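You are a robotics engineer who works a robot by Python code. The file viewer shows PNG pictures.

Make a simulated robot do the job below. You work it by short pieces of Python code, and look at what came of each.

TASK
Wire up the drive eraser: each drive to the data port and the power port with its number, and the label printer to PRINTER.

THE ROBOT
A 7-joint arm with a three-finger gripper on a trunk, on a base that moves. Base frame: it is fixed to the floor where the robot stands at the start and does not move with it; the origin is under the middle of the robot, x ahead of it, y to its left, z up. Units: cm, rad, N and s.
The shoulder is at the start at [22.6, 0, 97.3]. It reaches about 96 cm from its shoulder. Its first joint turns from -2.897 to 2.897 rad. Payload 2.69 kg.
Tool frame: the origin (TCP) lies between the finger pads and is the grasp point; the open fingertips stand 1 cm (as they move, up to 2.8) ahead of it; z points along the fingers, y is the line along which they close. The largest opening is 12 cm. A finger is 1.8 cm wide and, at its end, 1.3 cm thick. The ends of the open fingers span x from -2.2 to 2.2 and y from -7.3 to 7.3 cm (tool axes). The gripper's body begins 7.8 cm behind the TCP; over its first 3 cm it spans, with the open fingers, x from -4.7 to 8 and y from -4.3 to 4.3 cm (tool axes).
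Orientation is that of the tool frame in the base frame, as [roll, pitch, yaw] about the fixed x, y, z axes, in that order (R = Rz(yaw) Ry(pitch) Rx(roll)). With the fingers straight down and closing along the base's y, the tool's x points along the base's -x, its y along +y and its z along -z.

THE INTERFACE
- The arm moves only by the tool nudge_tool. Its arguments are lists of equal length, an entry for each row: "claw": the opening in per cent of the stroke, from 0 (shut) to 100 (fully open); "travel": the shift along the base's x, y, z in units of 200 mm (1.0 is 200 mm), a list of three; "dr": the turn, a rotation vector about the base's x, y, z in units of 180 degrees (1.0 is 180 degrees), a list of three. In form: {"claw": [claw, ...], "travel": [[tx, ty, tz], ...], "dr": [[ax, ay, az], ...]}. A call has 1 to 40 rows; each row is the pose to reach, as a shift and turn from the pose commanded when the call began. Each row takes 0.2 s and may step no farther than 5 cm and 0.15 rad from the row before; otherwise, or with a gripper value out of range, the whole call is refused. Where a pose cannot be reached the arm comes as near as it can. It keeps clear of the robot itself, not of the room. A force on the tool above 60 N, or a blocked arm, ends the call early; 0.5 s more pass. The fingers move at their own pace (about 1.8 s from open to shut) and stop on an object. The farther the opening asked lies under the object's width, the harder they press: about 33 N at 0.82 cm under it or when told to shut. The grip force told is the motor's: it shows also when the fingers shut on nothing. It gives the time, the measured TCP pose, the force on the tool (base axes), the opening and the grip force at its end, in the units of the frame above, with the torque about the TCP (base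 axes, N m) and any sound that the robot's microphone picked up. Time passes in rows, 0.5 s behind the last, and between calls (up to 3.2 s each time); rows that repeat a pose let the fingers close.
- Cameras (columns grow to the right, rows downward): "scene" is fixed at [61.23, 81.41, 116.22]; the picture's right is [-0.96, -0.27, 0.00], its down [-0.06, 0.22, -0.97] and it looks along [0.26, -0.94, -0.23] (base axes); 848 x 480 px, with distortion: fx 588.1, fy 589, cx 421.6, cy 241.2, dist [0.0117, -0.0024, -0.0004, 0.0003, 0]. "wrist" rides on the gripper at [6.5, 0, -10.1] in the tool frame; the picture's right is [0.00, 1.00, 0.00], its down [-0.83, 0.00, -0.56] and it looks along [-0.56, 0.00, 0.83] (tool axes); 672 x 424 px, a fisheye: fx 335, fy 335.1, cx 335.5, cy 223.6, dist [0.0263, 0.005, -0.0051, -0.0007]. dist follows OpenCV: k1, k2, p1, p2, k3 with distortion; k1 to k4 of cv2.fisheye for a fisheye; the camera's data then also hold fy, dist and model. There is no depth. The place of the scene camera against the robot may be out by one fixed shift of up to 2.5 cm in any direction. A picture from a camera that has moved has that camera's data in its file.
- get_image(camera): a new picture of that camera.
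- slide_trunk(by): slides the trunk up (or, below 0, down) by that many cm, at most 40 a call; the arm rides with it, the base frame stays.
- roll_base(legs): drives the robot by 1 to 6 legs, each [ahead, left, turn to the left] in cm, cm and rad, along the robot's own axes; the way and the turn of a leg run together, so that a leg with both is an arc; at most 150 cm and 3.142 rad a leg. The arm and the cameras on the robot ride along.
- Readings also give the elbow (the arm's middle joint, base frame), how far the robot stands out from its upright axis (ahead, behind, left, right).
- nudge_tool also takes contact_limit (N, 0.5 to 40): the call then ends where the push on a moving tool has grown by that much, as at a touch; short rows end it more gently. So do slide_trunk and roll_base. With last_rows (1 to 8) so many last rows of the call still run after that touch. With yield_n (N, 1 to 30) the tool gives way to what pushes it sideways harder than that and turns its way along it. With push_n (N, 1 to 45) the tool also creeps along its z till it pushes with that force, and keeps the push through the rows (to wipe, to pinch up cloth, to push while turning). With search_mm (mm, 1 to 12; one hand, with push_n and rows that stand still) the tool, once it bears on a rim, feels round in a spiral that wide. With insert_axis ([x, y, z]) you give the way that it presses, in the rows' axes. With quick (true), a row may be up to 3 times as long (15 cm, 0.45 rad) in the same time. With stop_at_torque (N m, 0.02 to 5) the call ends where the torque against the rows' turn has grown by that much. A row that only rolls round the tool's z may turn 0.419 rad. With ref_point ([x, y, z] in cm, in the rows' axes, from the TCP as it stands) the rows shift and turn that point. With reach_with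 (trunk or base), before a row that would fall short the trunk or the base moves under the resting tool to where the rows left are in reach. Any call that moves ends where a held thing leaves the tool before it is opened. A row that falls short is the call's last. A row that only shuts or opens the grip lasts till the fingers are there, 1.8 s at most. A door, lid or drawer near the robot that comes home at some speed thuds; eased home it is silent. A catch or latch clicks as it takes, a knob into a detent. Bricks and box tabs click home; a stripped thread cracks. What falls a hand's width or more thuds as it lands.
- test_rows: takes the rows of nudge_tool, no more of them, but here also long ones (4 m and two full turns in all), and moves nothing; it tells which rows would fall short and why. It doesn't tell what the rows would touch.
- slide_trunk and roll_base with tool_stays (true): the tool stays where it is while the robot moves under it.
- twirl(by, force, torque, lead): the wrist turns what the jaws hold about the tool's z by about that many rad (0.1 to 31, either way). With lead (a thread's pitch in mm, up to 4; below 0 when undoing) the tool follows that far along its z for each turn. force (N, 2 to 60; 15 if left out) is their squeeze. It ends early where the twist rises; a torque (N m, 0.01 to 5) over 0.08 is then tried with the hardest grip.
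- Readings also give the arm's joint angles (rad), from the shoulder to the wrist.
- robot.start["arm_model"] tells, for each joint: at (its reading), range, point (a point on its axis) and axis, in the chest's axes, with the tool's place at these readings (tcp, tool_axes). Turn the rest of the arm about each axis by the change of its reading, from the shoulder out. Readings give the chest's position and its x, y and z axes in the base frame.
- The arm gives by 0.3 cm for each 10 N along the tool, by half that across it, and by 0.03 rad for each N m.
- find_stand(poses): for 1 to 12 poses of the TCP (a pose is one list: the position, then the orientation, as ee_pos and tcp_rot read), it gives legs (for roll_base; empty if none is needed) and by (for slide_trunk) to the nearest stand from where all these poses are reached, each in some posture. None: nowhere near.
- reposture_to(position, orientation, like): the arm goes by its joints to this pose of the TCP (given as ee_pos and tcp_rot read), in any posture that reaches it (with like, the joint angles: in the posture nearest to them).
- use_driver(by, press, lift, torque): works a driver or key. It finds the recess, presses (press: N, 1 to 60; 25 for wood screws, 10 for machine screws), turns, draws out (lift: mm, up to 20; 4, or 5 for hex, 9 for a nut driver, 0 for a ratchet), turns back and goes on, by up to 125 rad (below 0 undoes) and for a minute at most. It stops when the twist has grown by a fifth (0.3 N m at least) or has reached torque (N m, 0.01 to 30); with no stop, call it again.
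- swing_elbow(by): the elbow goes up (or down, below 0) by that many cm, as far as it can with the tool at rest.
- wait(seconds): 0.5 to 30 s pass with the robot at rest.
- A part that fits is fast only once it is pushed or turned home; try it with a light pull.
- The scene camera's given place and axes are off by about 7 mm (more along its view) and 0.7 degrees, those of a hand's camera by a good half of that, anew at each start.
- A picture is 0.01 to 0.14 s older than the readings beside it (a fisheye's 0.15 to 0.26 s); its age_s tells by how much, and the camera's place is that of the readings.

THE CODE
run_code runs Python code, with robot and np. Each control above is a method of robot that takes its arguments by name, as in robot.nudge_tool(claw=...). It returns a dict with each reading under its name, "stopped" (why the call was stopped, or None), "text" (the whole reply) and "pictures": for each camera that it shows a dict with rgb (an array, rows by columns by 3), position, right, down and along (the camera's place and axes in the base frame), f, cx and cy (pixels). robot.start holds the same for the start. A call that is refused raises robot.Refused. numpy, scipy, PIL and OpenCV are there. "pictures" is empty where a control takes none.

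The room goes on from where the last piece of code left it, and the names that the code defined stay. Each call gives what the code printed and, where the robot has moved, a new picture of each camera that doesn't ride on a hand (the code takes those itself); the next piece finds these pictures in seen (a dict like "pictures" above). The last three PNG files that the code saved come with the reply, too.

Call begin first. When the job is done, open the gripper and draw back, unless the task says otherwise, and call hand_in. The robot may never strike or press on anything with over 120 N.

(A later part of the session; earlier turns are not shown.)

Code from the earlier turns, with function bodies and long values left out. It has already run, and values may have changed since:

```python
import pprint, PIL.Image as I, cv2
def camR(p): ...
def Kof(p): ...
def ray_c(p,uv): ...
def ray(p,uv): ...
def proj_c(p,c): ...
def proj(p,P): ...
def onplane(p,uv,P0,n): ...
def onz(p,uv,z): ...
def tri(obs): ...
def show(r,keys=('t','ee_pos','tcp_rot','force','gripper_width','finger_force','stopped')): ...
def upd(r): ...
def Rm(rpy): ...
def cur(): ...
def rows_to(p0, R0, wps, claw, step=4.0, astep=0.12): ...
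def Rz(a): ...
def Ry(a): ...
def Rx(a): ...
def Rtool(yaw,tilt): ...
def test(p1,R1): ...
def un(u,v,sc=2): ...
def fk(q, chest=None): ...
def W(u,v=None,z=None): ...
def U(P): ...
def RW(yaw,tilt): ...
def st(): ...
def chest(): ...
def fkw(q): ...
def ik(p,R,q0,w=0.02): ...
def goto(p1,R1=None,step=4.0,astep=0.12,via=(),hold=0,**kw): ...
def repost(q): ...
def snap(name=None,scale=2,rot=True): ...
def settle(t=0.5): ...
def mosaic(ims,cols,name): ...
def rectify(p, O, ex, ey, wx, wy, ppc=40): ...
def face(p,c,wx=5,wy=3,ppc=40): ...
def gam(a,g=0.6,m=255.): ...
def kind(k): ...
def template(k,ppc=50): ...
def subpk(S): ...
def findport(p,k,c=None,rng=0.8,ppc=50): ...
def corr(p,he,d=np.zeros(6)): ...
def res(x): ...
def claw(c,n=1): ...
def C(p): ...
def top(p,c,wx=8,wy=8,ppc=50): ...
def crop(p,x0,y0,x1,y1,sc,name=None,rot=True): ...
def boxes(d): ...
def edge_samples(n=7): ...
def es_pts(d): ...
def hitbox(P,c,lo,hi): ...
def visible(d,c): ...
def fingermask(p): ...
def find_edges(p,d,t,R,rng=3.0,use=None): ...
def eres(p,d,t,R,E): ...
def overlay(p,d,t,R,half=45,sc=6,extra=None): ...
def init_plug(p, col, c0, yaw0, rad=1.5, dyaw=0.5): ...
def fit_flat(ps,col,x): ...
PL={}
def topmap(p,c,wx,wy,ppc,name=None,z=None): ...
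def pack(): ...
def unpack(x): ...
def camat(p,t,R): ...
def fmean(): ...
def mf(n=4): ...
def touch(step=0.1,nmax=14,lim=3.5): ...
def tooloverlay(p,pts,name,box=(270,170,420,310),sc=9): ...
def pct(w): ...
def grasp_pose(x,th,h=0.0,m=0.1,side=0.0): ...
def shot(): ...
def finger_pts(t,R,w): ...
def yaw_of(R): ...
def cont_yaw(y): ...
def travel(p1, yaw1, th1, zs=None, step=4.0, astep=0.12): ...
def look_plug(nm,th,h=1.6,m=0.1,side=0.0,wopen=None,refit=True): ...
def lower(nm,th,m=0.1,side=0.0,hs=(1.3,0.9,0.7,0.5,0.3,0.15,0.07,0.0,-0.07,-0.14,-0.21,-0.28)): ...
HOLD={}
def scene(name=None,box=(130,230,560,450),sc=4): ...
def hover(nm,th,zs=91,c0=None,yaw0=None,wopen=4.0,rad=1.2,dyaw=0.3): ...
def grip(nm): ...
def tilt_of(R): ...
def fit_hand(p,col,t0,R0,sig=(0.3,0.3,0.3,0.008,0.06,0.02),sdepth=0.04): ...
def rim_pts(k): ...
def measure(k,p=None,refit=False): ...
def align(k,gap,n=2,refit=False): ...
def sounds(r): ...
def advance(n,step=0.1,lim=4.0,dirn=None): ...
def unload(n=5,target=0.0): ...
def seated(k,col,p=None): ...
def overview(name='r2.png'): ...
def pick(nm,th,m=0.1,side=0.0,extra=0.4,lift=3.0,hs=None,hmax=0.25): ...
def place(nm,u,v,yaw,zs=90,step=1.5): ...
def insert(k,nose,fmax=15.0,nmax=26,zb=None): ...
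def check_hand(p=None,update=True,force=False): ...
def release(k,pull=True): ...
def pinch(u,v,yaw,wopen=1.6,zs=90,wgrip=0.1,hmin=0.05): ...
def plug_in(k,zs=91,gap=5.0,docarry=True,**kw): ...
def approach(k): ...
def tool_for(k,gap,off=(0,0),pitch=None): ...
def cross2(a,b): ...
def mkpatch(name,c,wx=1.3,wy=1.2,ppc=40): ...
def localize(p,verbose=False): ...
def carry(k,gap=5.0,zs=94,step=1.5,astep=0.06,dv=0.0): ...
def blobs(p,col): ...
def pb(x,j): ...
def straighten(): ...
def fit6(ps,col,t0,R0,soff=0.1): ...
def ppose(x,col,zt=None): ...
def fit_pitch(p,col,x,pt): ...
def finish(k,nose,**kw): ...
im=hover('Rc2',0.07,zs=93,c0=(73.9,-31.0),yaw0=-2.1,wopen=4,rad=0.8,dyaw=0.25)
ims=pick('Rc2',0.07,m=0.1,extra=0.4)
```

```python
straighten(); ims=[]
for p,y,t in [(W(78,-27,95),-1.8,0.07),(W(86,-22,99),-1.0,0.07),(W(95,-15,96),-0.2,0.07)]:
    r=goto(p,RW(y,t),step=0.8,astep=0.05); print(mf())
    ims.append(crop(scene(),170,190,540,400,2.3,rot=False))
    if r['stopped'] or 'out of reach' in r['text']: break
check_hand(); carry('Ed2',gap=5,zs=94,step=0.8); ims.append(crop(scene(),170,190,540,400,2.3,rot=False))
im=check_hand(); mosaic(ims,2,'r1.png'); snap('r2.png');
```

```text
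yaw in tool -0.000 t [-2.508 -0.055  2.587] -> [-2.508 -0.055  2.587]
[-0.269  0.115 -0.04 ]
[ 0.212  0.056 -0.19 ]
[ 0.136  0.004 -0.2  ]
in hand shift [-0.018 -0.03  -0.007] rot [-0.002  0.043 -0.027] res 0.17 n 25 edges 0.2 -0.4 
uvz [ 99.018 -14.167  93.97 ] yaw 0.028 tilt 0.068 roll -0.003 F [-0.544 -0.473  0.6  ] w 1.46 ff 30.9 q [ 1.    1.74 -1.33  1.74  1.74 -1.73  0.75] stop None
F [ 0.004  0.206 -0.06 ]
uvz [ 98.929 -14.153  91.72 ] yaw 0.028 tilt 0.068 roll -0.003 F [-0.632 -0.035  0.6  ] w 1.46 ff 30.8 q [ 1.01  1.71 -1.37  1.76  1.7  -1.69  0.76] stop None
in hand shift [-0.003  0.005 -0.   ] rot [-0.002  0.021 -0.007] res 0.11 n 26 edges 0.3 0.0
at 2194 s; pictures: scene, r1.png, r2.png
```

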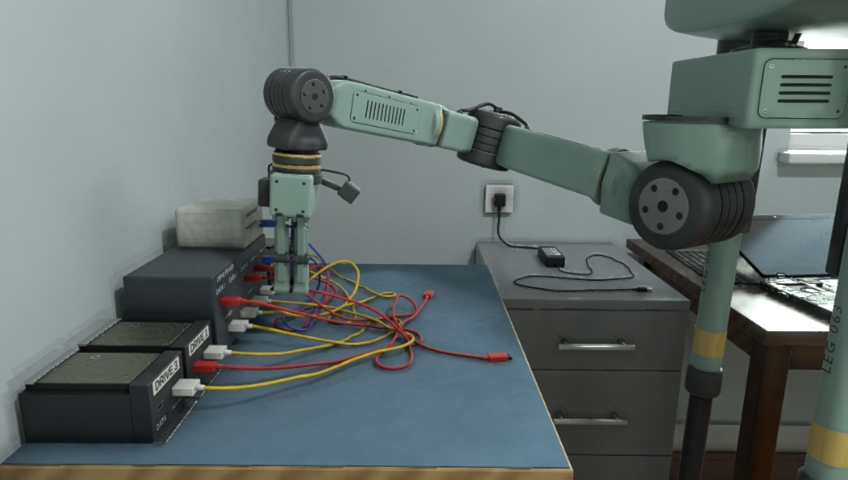

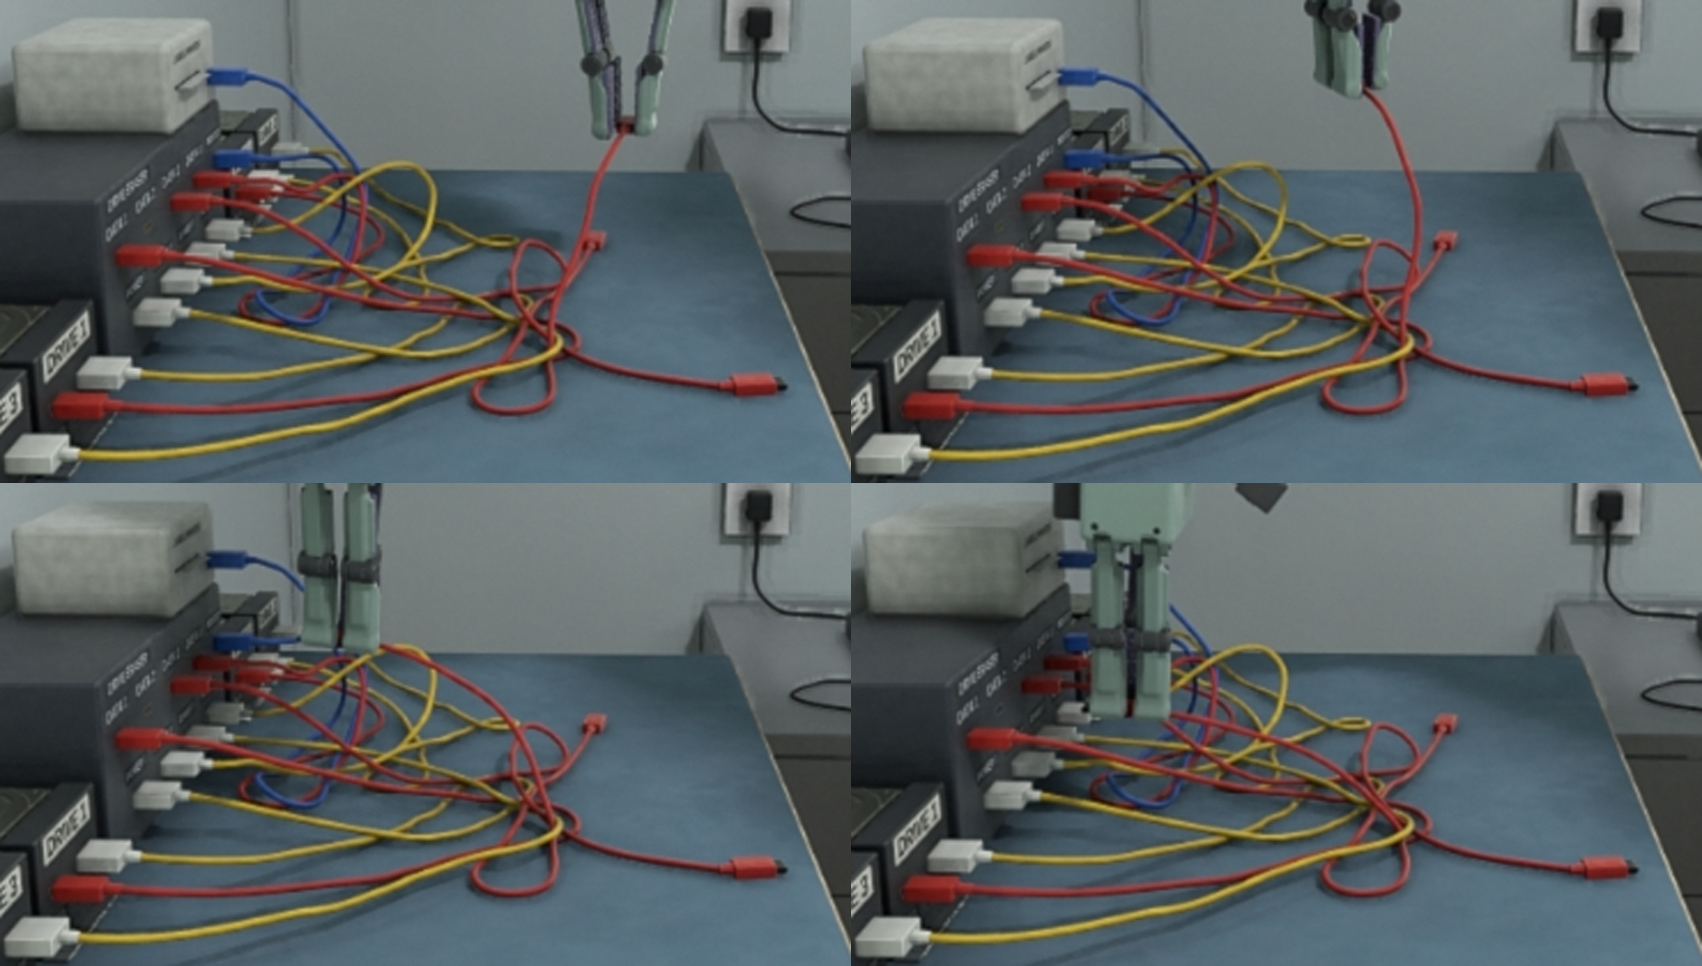

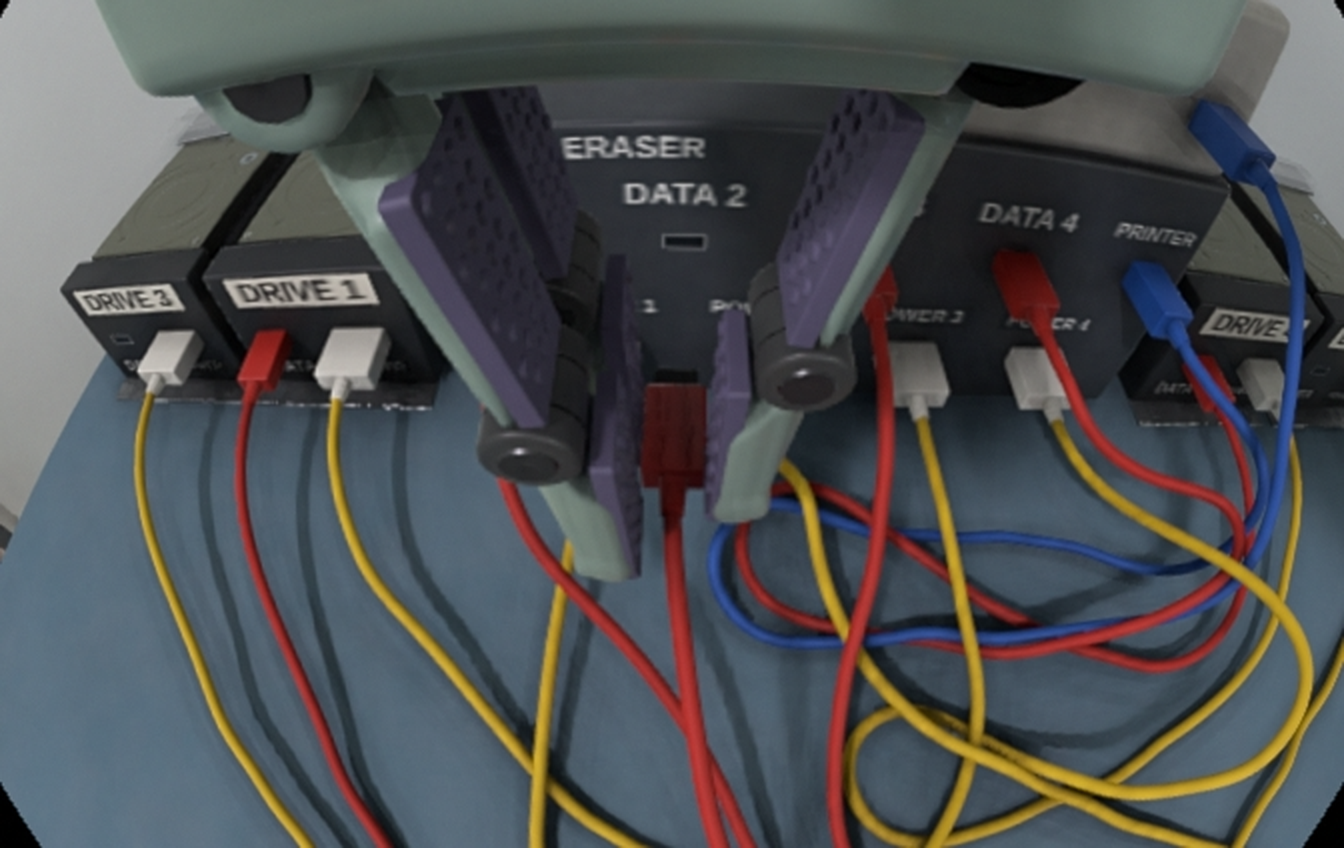

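```python
ok=plug_in('Ed2',docarry=False); print(ok)
```

```text
in hand shift [-0.005  0.003  0.   ] rot [-0.002  0.022 -0.007] res 0.11 n 28 edges 0.3 -0.1 
in hand shift [-0.018 -0.024 -0.002] rot [ 0.     0.038 -0.024] res 0.20 n 28 edges 0.2 -0.0 
  loc Ed2 tEd2 tEd4 tEp3 d [-0.023 -0.057  0.11 ] res 1.2
  nose-port [-1.594  0.128 -0.012] ang [-0.001 -0.     0.   ] tool-cmd [ 0.005  0.128 -0.014]
  loc tEd2 tEd3 tEd4 tEp3 d [-0.116 -0.071  0.079] res 0.7
  nose-port [-0.994  0.024  0.027] ang [-0.    -0.001  0.001] tool-cmd [0.007 0.15  0.008]
  loc tD1p tEd2 tEd3 tEd4 tEpr tP1 d [-0.063  0.016 -0.077] res 1.0
  nose-port [-0.294  0.009  0.008] ang [-0.001  0.001  0.   ] tool-cmd [0.066 0.159 0.019]
  loc tD1p tEd2 tEd3 tEd4 tEpr tP1 d [-0.049 -0.046 -0.044] res 0.7
  nose-port [-0.193 -0.089  0.005] ang [-0.001  0.     0.   ] tool-cmd [0.073 0.073 0.025]
-0.19:(0.1 -0.0 -0.0) -0.07:(-0.1 -0.1 -0.1) -0.00:(-0.0 -0.1 -0.1) 0.08:(-1.1 0.8 2.1) 0.13:(-2.2 0.0 0.2) 0.17:(-2.5 -0.5 -0.1) 0.14:(-3.5 0.2 -0.0) 0.20:(-5.7 -1.2 0.1) 0.13:(-8.1 0.2 0.0) 0.39:(-9.0 1.0 -0.2) 0.39:(-8.9 1.0 -0.0) 0.45:(-10.7 0.6 -0.1) 0.45:(-10.3 0.3 -0.1) 0.75:(-9.4 2.3 -0.4)['heard: snap'] 0.76:(-9.3 0.6 -0.2) 0.65:(-9.1 1.7 -0.6) 0.65:(-9.3 0.3 0.2) 0.67:(-12.0 -0.4 0.1)
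SNAP
  loc tD1p tEd2 tEd3 tEd4 tEpr tP1 d [0.022 0.062 0.06 ] res 1.0
  nose-port [ 0.788 -0.009 -0.087] ang [-0.001  0.016 -0.005] tool-cmd [-0.347  0.019 -0.028]
unloaded [ 0.378  0.322 -1.85 ]
pull [ 2.7   -0.023  0.14 ] moved -0.02 []
re-pressed [-11.194  -0.942   0.08 ] unloaded [-0.079 -2.715 -0.37 ]
uvz [102.933 -14.294  94.81 ] yaw 0.003 tilt 0.063 roll -0.001 F [ 0.14  -0.246 -0.8  ] w 2.01 ff 0.1 q [ 0.91  1.76 -1.35  1.57  1.72 -1.74  0.7 ] stop None
  loc tEd2 tEd4 tP1 tP2 d [-0.073 -0.037 -0.019] res 0.7
Ed2 body front vs face (u,v) [-0.032 -0.016] n 26
True
at 2253 s; pictures: scene, r1.png
```

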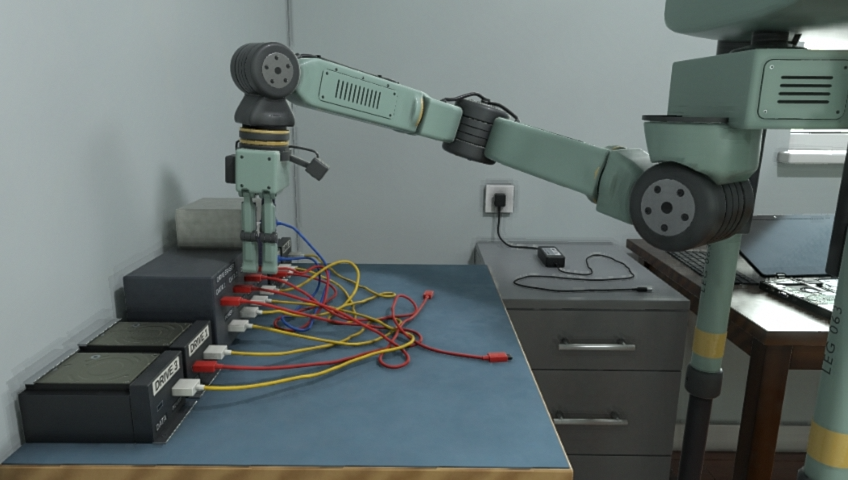

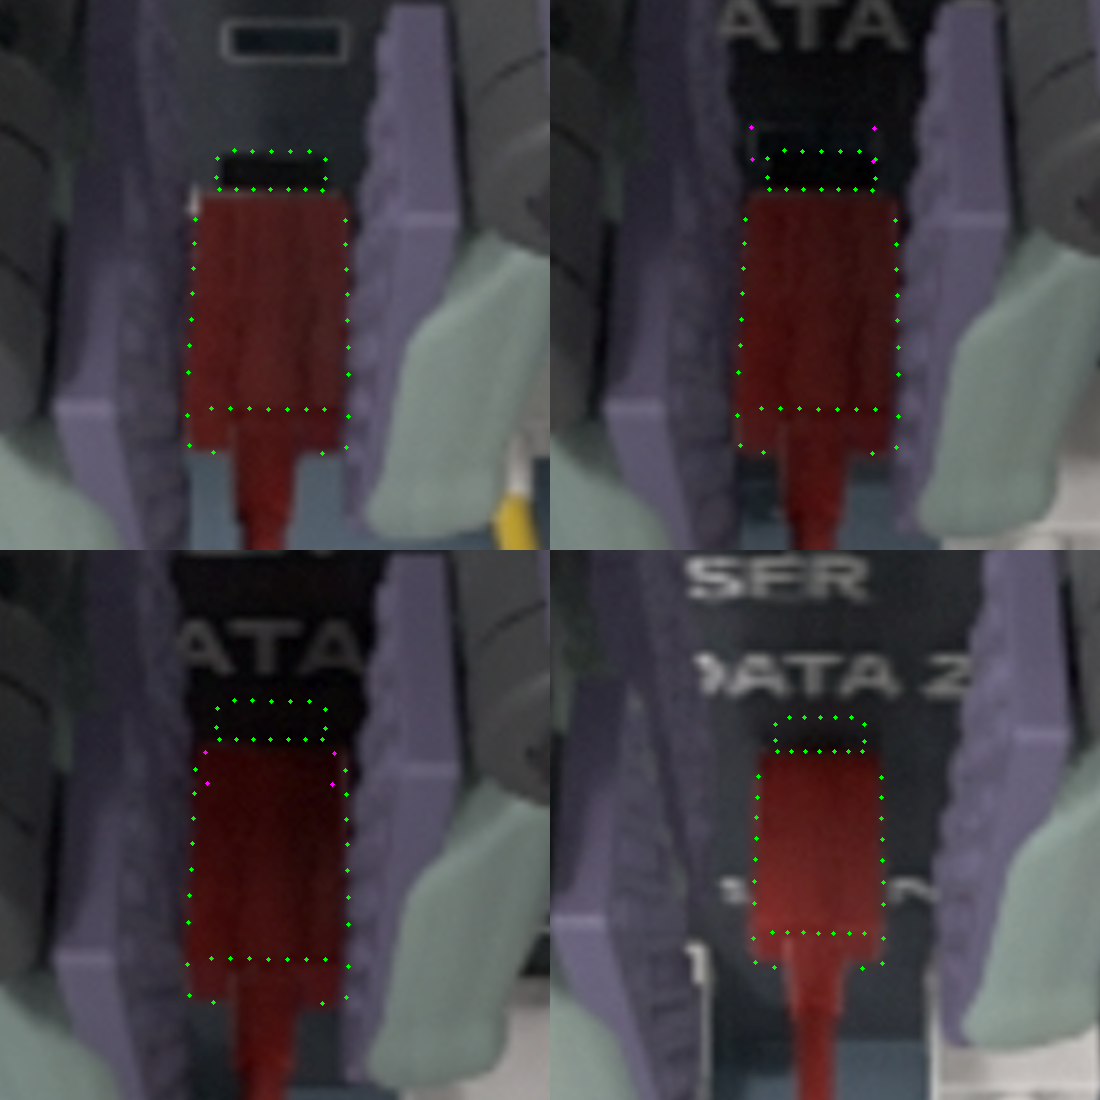

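```python
ps=overview('r2.png'); ims=[]
for (u,v,yaw) in ((84,-14,0.0),(84,-14,1.57)):
    travel(W(u-2.5*np.cos(yaw),v-2.5*np.sin(yaw),93),yaw,0.0,zs=95); p=shot()
    uv=proj(p['world'],W(u,v,83)[None])[0]; x,y=672-uv[0],424-uv[1]
    ims.append(crop(p,int(x-140),int(y-110),int(x+140),int(y+110),3.1))
st(); mosaic(ims,2,'r1.png')
```

```text
uvz [ 84.018 -16.329  92.84 ] yaw 1.571 tilt 0.000 roll 0.005 F [ 0.052 -0.947  0.9  ] w 12.0 ff 0.1 q [ 1.34  1.75 -1.26  2.18  1.9  -1.72 -0.66] stop None
at 2267 s; pictures: scene, r2.png, r1.png
```

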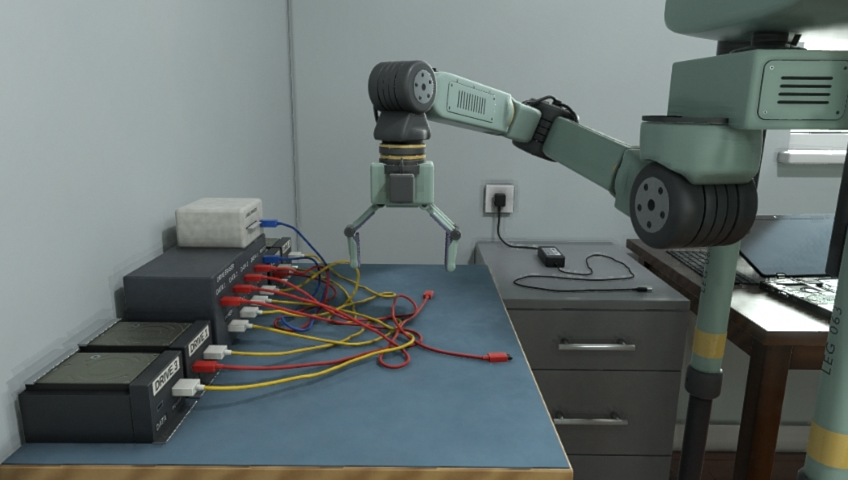

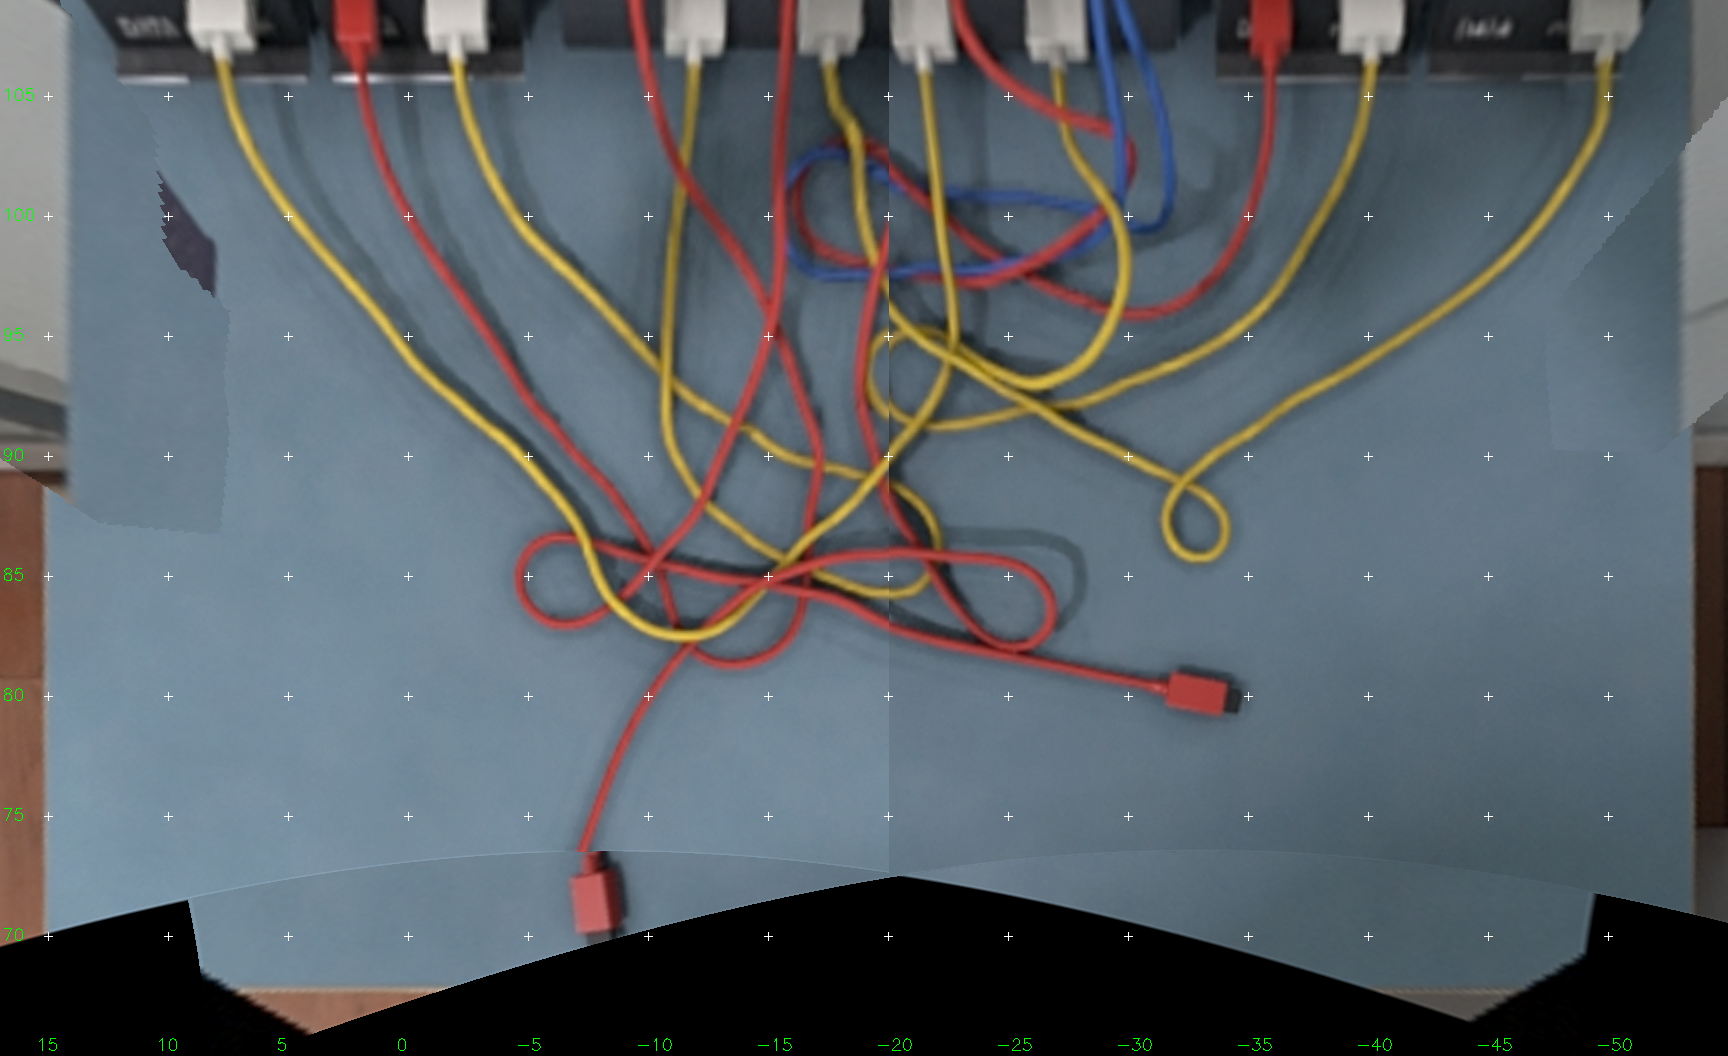

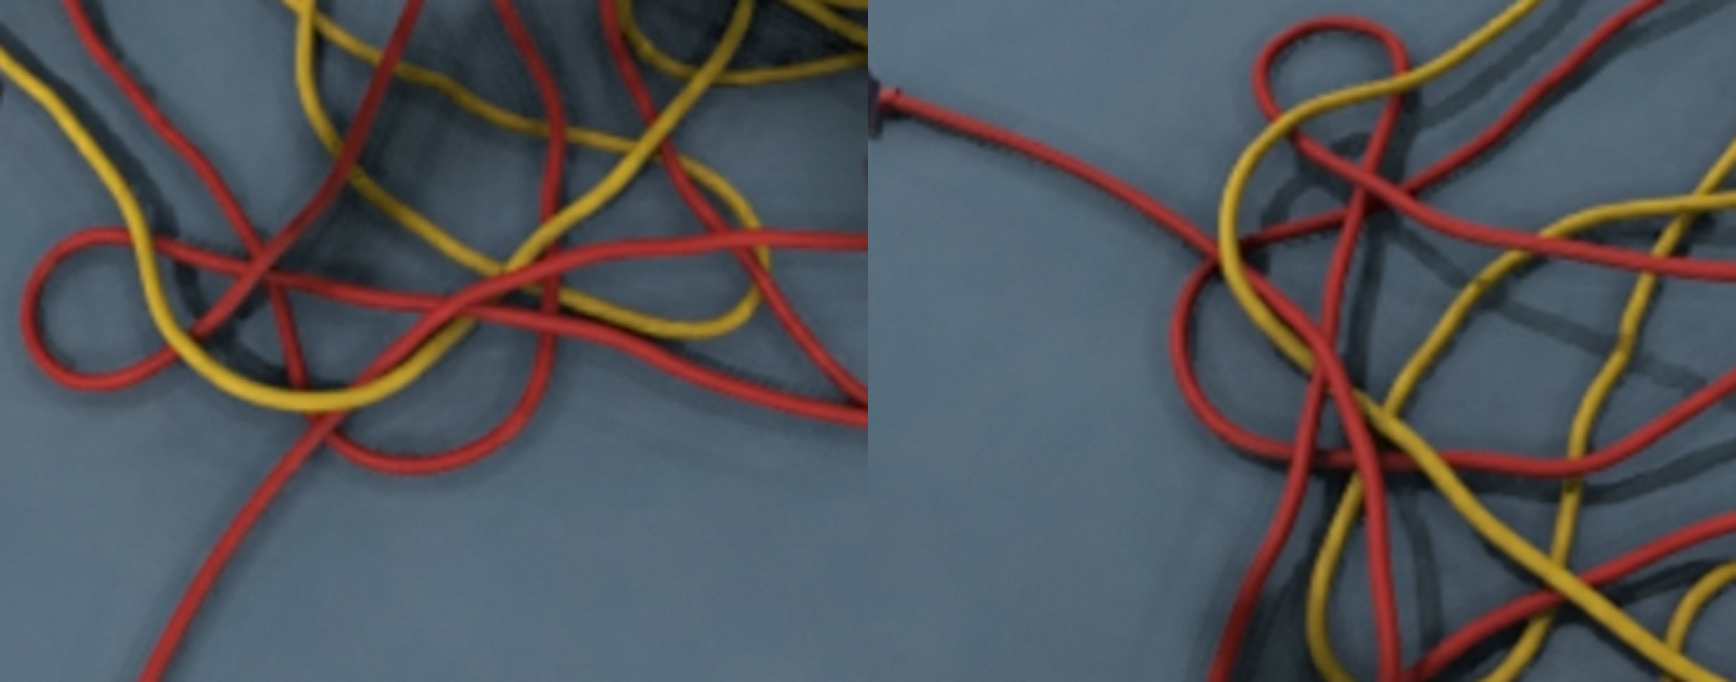

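```python
x=np.array([70.3,-7.9,3.3]); p1,R1=grasp_pose(x,0.07,0)
travel(W(78,-7,93),3.3,0.07,zs=95); print(test(p1,R1))
p=shot(); uv=proj(p['world'],W(72,-7.8,82.6)[None])[0]; xx,yy=672-uv[0],424-uv[1]
crop(p,int(xx-70),int(yy-60),int(xx+70),int(yy+90),7,'r1.png'); scene('r2.png',box=(420,320,540,390),sc=9); st()
```

```text
every row is in reach
uvz [78.023 -7.122 92.96 ] yaw -2.983 tilt 0.065 roll 0.003 F [ 0.333 -0.298  0.   ] w 12.0 ff 0.0 q [ 1.16  1.78 -1.21  2.34  2.03 -1.71 -2.05] stop None
at 2273 s; pictures: scene, r1.png, r2.png
```

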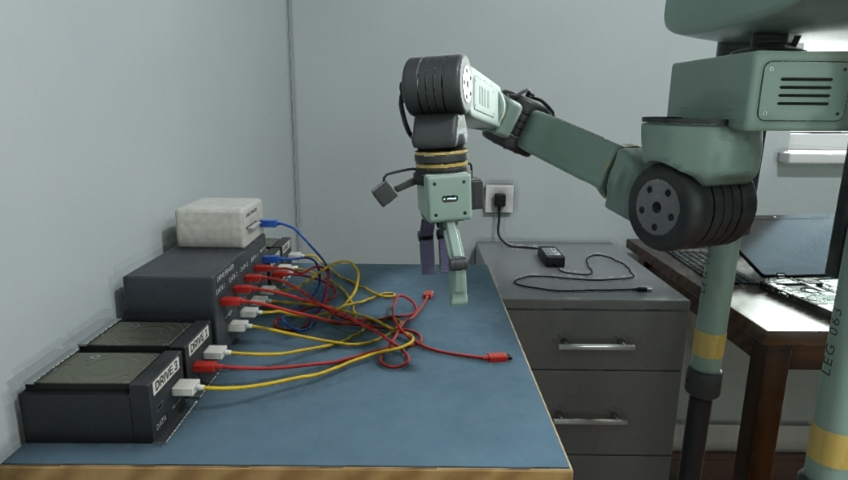

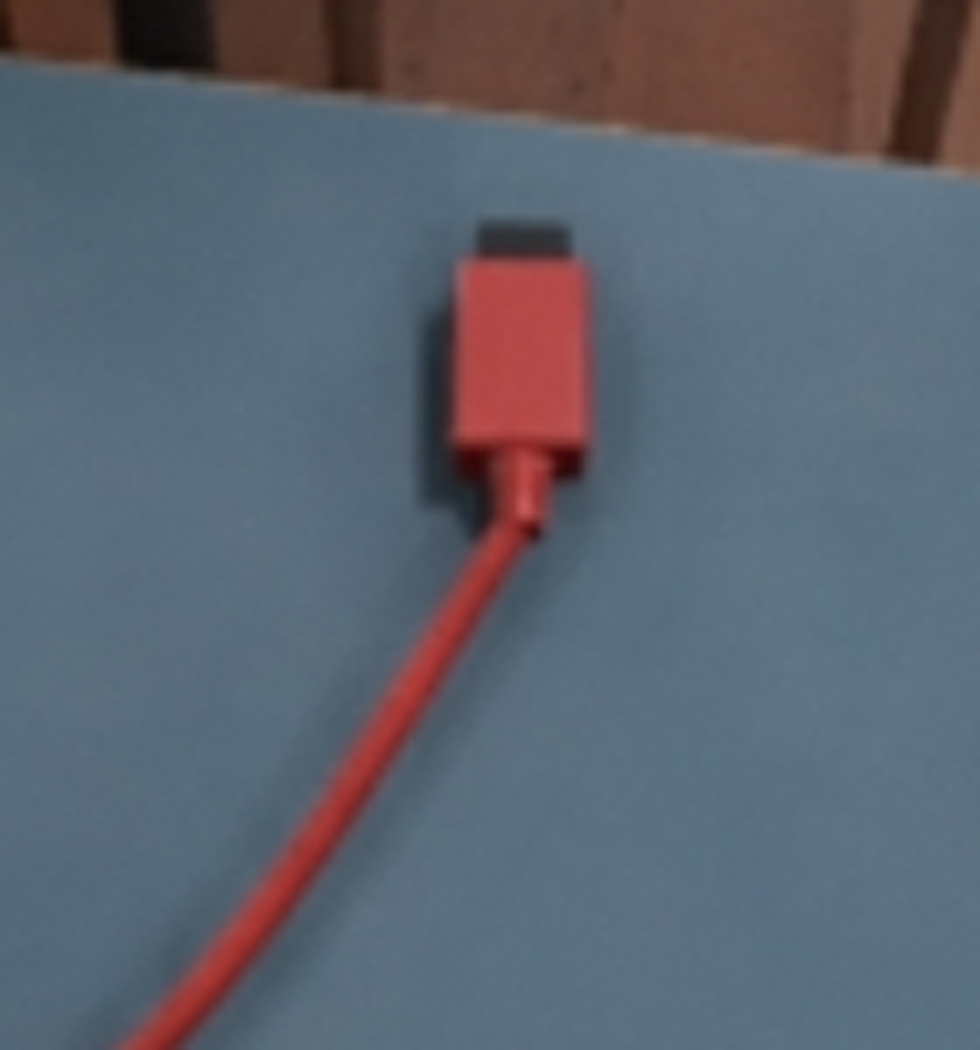

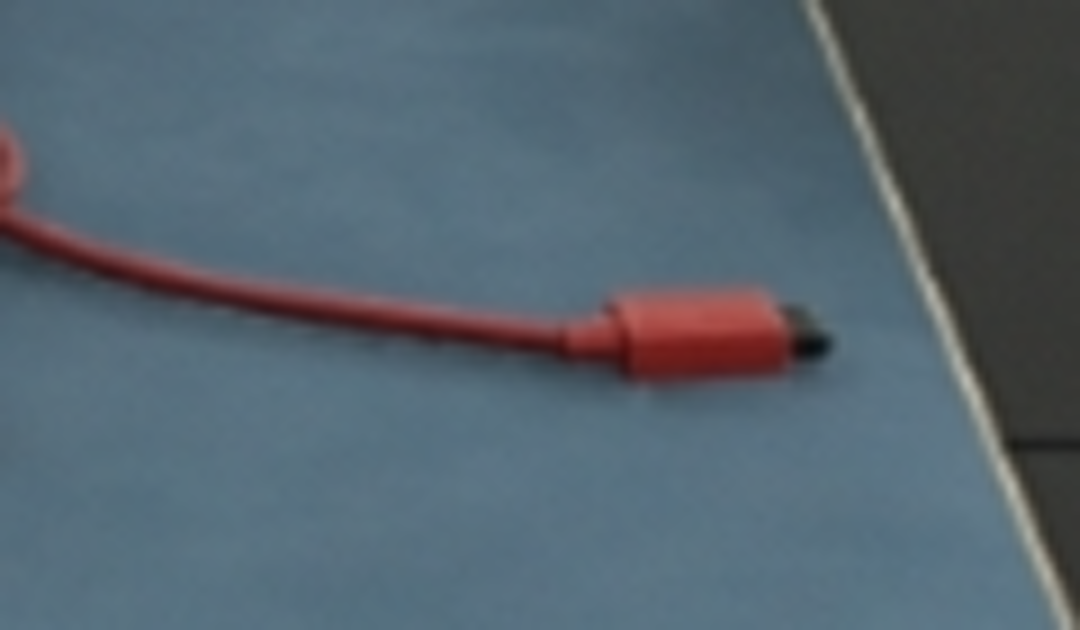

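```python
im=hover('Rb2',0.07,zs=93,c0=(71.4,-7.8),yaw0=3.3,wopen=4,rad=0.8,dyaw=0.25)
p,im=look_plug('Rb2',0.07,wopen=2.4); I.fromarray(im).save('r1.png')
```

```text
Rb2 guess [70.22  -7.989  3.3  ] init [70.077 -7.655  3.29 ] 0.91 fit [70.071 -7.631  3.273] res 0.23 n 35
Rb2 was [70.071 -7.631  3.273] now [70.051 -7.592  3.276] res 0.18 n 35
uvz [72.766 -7.199 86.86 ] yaw -3.010 tilt 0.066 roll 0.004 F [-0.202 -0.359 -0.3  ] w 3.94 ff 0.0 q [ 1.25  1.72 -1.31  2.56  1.93 -1.61 -1.93] stop None
Rb2 was [70.051 -7.592  3.276] now [70.047 -7.593  3.274] res 0.20 n 33
at 2278 s; pictures: scene, r1.png
```

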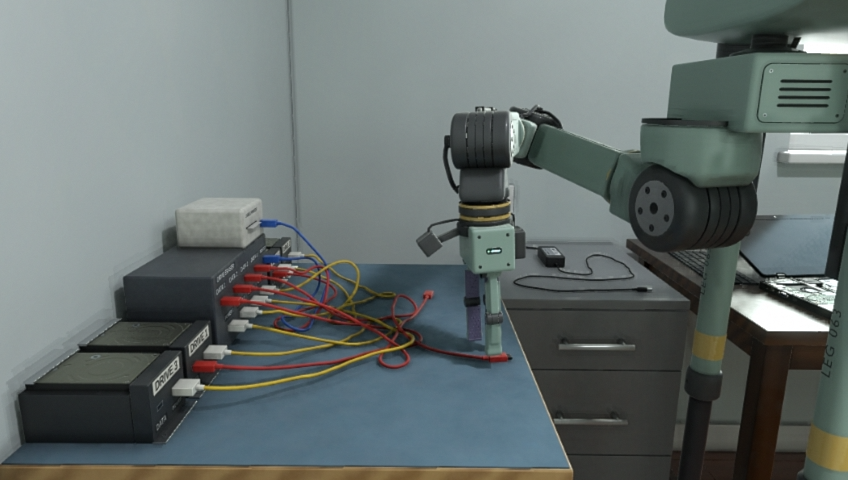

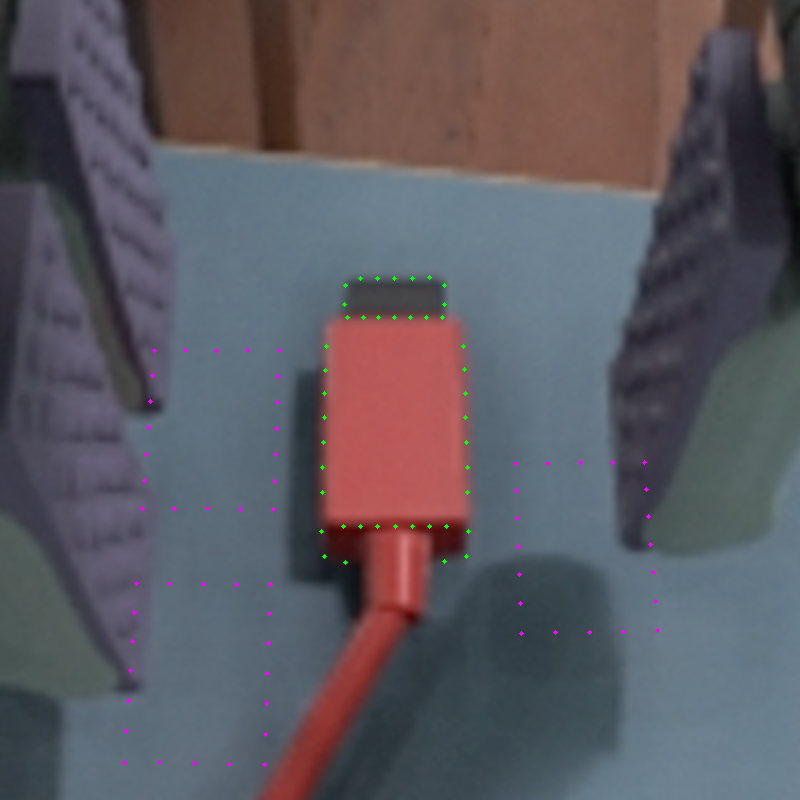

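```python
ims=pick('Rb2',0.07,m=0.1,extra=1.15); mosaic(ims,2,'r1.png')
```

```text
touch at h=-0.21 [0.076 0.239 3.07 ]
Rb2 was [70.047 -7.593  3.274] now [70.184 -7.54   3.261] res 0.08 n 19
uvz [73.112 -7.149 84.99 ] yaw -3.020 tilt 0.074 roll 0.003 F [0.027 1.237 0.   ] w 1.42 ff 30.9 q [ 1.24  1.7  -1.38  2.55  1.87 -1.6  -1.92] stop None
gripped [70.161 -7.498  3.207] f [-0.085 -0.236  0.04 ] in tool [-2.426 -0.102  2.607] res 0.20 n 19
uvz [73.188 -7.211 88.03 ] yaw -3.020 tilt 0.074 roll 0.003 F [ 0.553  0.886 -0.8  ] w 1.42 ff 31.2 q [ 1.24  1.73 -1.28  2.53  1.97 -1.63 -1.93] stop None
in hand shift [-0.001  0.003 -0.003] rot [-0.003 -0.004  0.014] res 0.19 n 18 edges 0.0 0.0
at 2306 s; pictures: scene, r1.png
```

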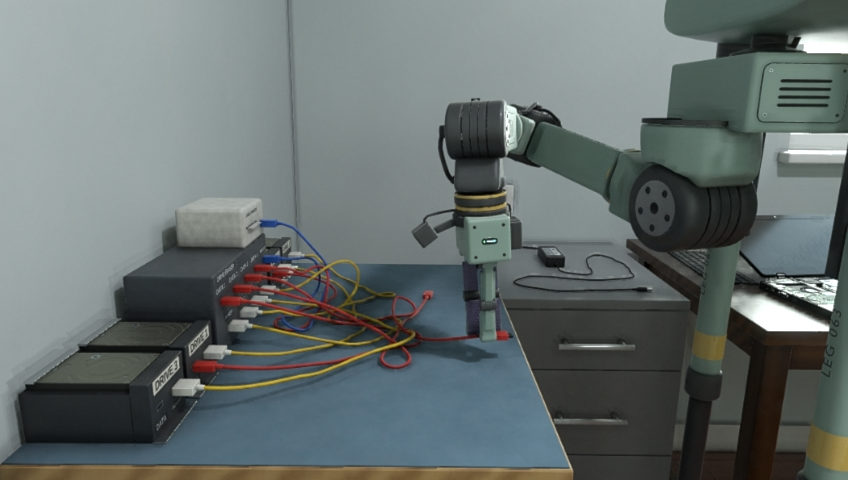

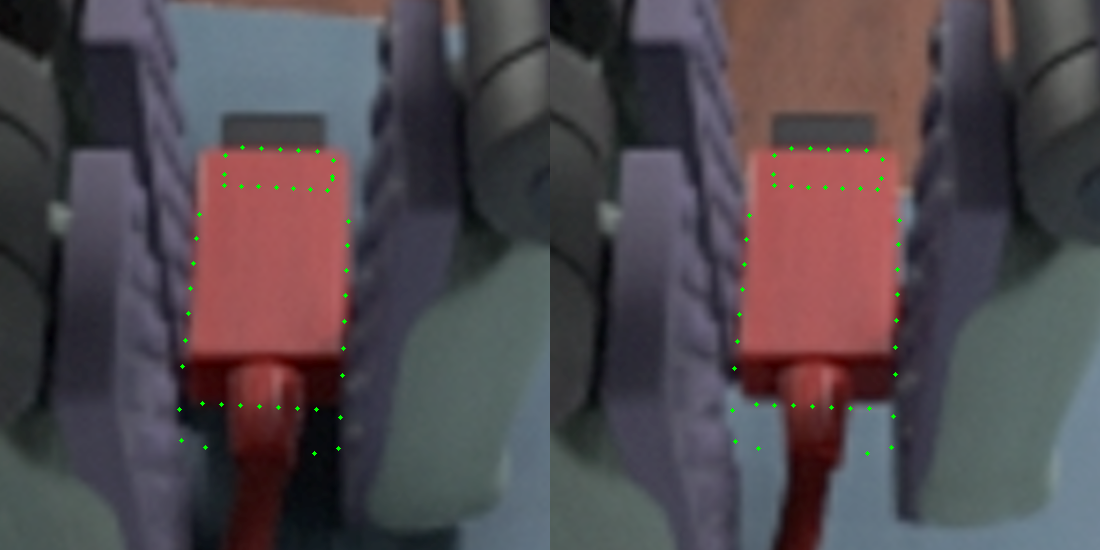

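```python
HOLD['R0']=HOLD['R0']@Rz(0.05); HOLD['t0']=HOLD['t0']+HOLD['R0']@[0.45,0,0]; HOLD.pop('ref',None)
a=check_hand(force=True); print(HOLD['t'])
HOLD['R']=HOLD['R0'].copy()
place('Rb2',73.3,0.0,2.25,zs=88,step=0.8)
b=hover('Rb2',0.07,zs=87.5,wopen=4,rad=0.8,dyaw=0.3); y=fit_pitch(shot(),'r',PL['Rb2'][1],0.02)
mosaic([cv2.resize(a,(800,800)),b],2,'r1.png')
```

```text
in hand shift [ 0.027  0.033 -0.005] rot [-0.002  0.03  -0.007] res 0.21 n 36 edges 0.3 1.2 MOVED
[-2.902 -0.073  2.648]
uvz [75.387 -2.39  87.44 ] yaw 2.256 tilt 0.079 roll 0.003 F [-0.325 -0.43   0.2  ] w 1.89 ff 0.1 q [ 1.13  1.88 -1.38  2.47  1.97 -1.4  -0.91] stop None
Rb2 guess [73.3   0.    2.25] init [73.368 -0.066  2.27 ] 0.88 fit [73.322 -0.093  2.258] res 0.19 n 31
Rb2 was [73.322 -0.093  2.258] now [73.354 -0.072  2.276] res 0.25 n 32
uvz [75.271 -2.058 86.81 ] yaw 2.256 tilt 0.076 roll -0.001 F [ 0.491 -0.86   0.4  ] w 3.99 ff 0.1 q [ 1.12  1.87 -1.4   2.48  1.96 -1.39 -0.89] stop None
fit_pitch [73.362 -0.079  2.276  0.034] res 0.18 n 34
at 2322 s; pictures: scene, r1.png
```

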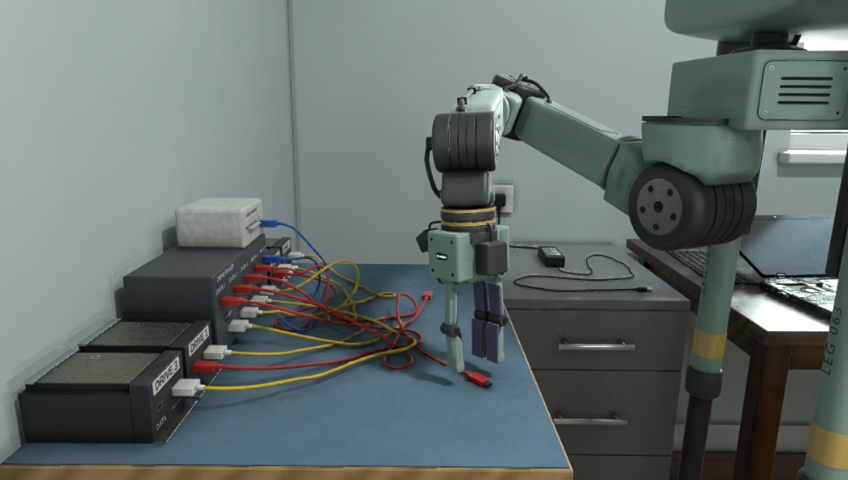

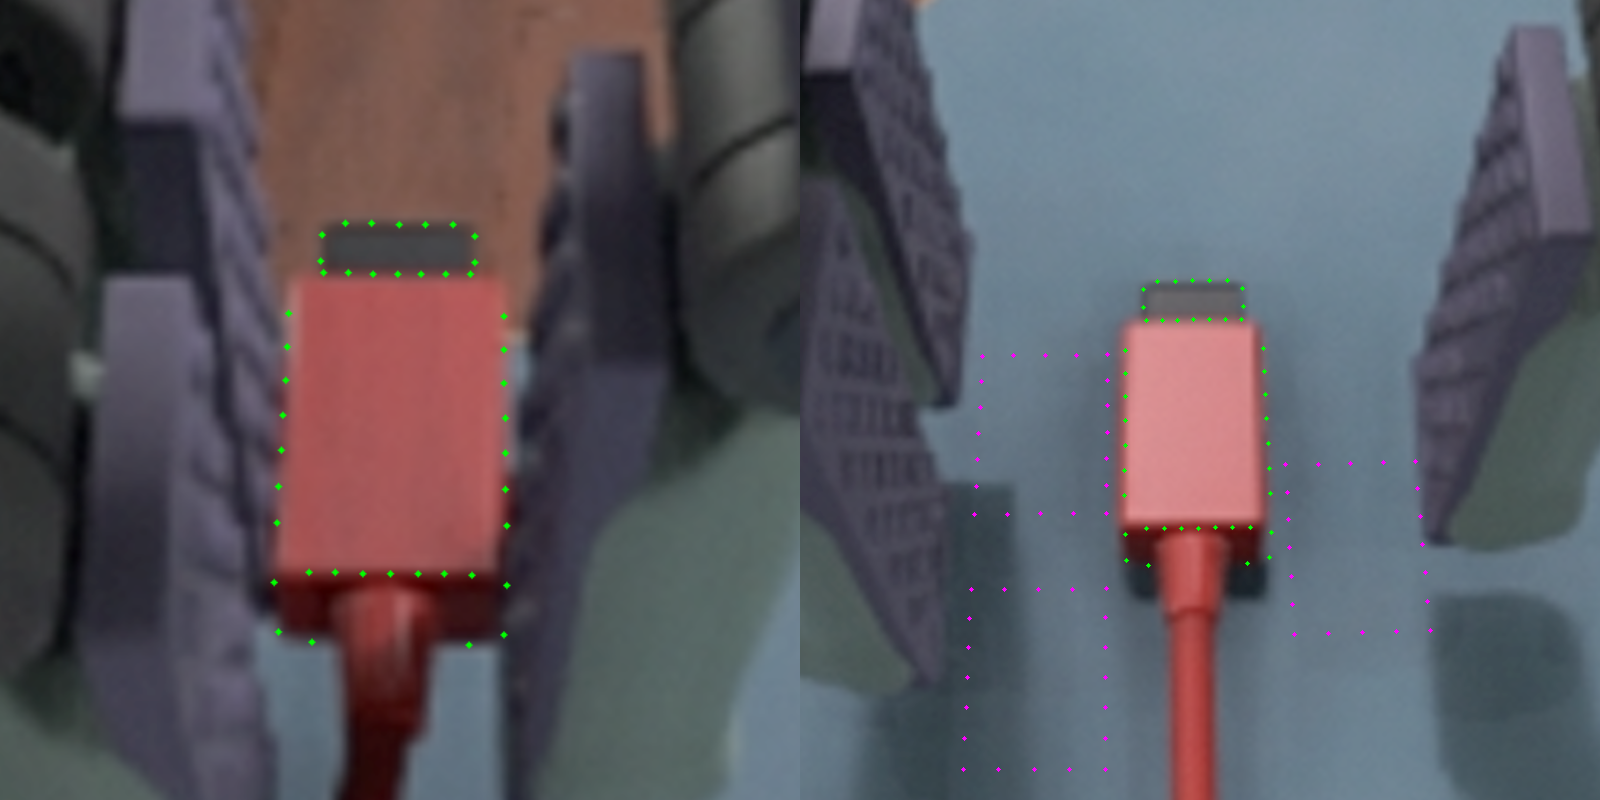

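```python
ims=pick('Rb2',0.07,m=0.1,extra=0.45); mosaic(ims,2,'r1.png')
```

```text
touch at h=-0.07 [-0.169 -0.275  2.54 ]
Rb2 was [73.354 -0.072  2.276] now [73.223 -0.094  2.271] res 0.12 n 29
uvz [75.166 -2.06  84.83 ] yaw 2.276 tilt 0.077 roll 0.002 F [ 0.482 -0.132  0.5  ] w 1.39 ff 32.6 q [ 1.11  1.86 -1.45  2.49  1.9  -1.36 -0.9 ] stop None
gripped [73.17  -0.005  2.273] f [-0.46  -0.165  0.29 ] in tool [-2.501 -0.073  2.622] res 0.19 n 30
uvz [75.22  -2.168 88.01 ] yaw 2.276 tilt 0.077 roll 0.002 F [ 0.509 -0.035 -1.6  ] w 1.39 ff 32.8 q [ 1.13  1.88 -1.35  2.47  2.   -1.42 -0.91] stop None
in hand shift [ 0.012  0.014 -0.063] rot [-0.001  0.016  0.001] res 0.41 n 33 edges 0.0 0.0
at 2346 s; pictures: scene, r1.png
```

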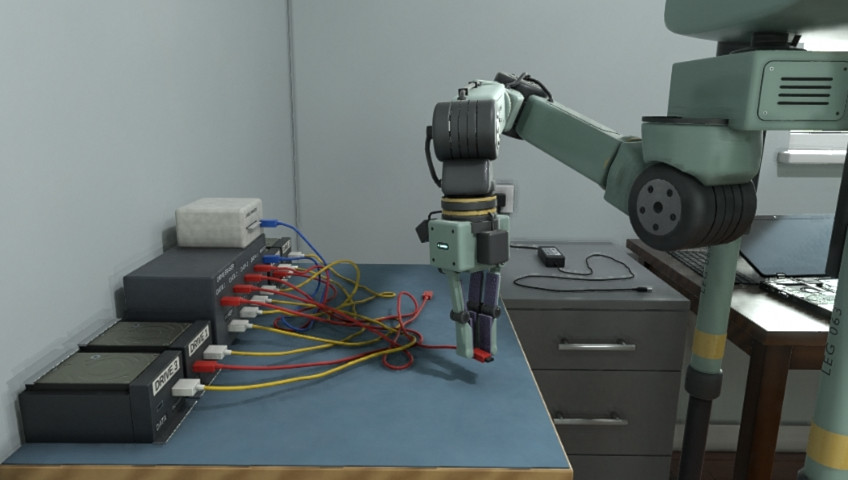

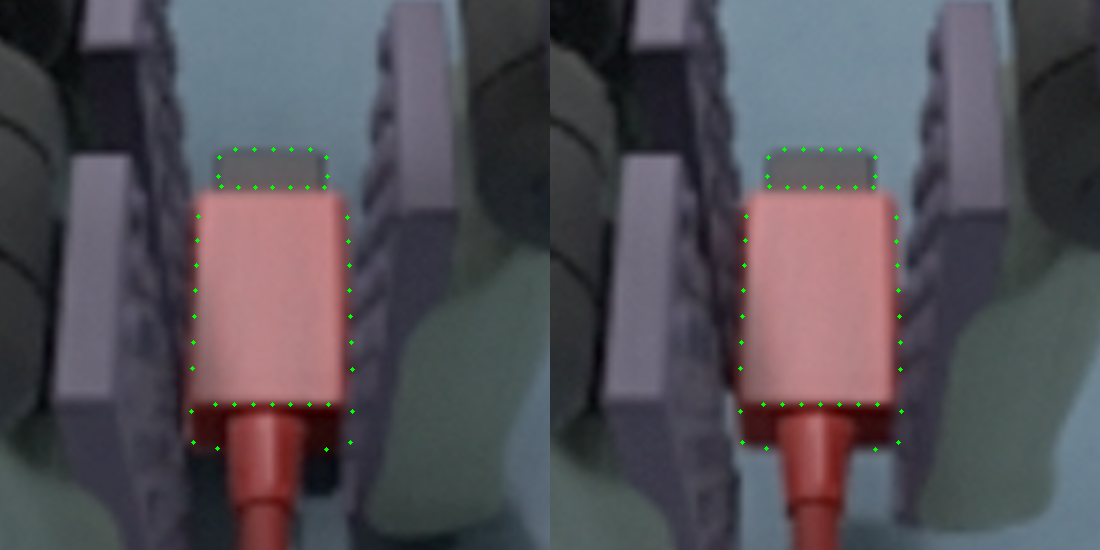

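```python
straighten(); ims=[]
for p,y,t in [(W(77,3,88.5),2.0,0.07),(W(80,8,89),1.7,0.07),(W(85,11.5,89.5),1.3,0.07),(W(91,12,89.5),0.8,0.07)]:
    r=goto(p,RW(y,t),step=0.6,astep=0.05); f=mf(); print(f)
    ims.append(crop(scene(),170,230,540,440,2.3,rot=False))
    if r['stopped'] or 'out of reach' in r['text'] or np.linalg.norm(f)>1.5: break
im=check_hand(); mosaic(ims,2,'r1.png'); st()
```

```text
yaw in tool -0.000 t [-2.501 -0.059  2.622] -> [-2.5   -0.059  2.622]
[ 0.163  0.028 -0.36 ]
[ 0.017 -0.202  0.04 ]
[ 0.028 -0.049  0.06 ]
[-0.175 -0.336  0.07 ]
in hand shift [-0.047  0.019 -0.033] rot [-0.003  0.001 -0.017] res 0.19 n 34 edges 1.2 -0.3 
uvz [91.281 12.144 89.41 ] yaw 0.800 tilt 0.073 roll -0.002 F [-0.43   0.325  0.3  ] w 1.39 ff 32.6 q [ 0.56  1.87 -1.51  1.9   1.84 -1.47  0.56] stop None
at 2360 s; pictures: scene, r1.png
```

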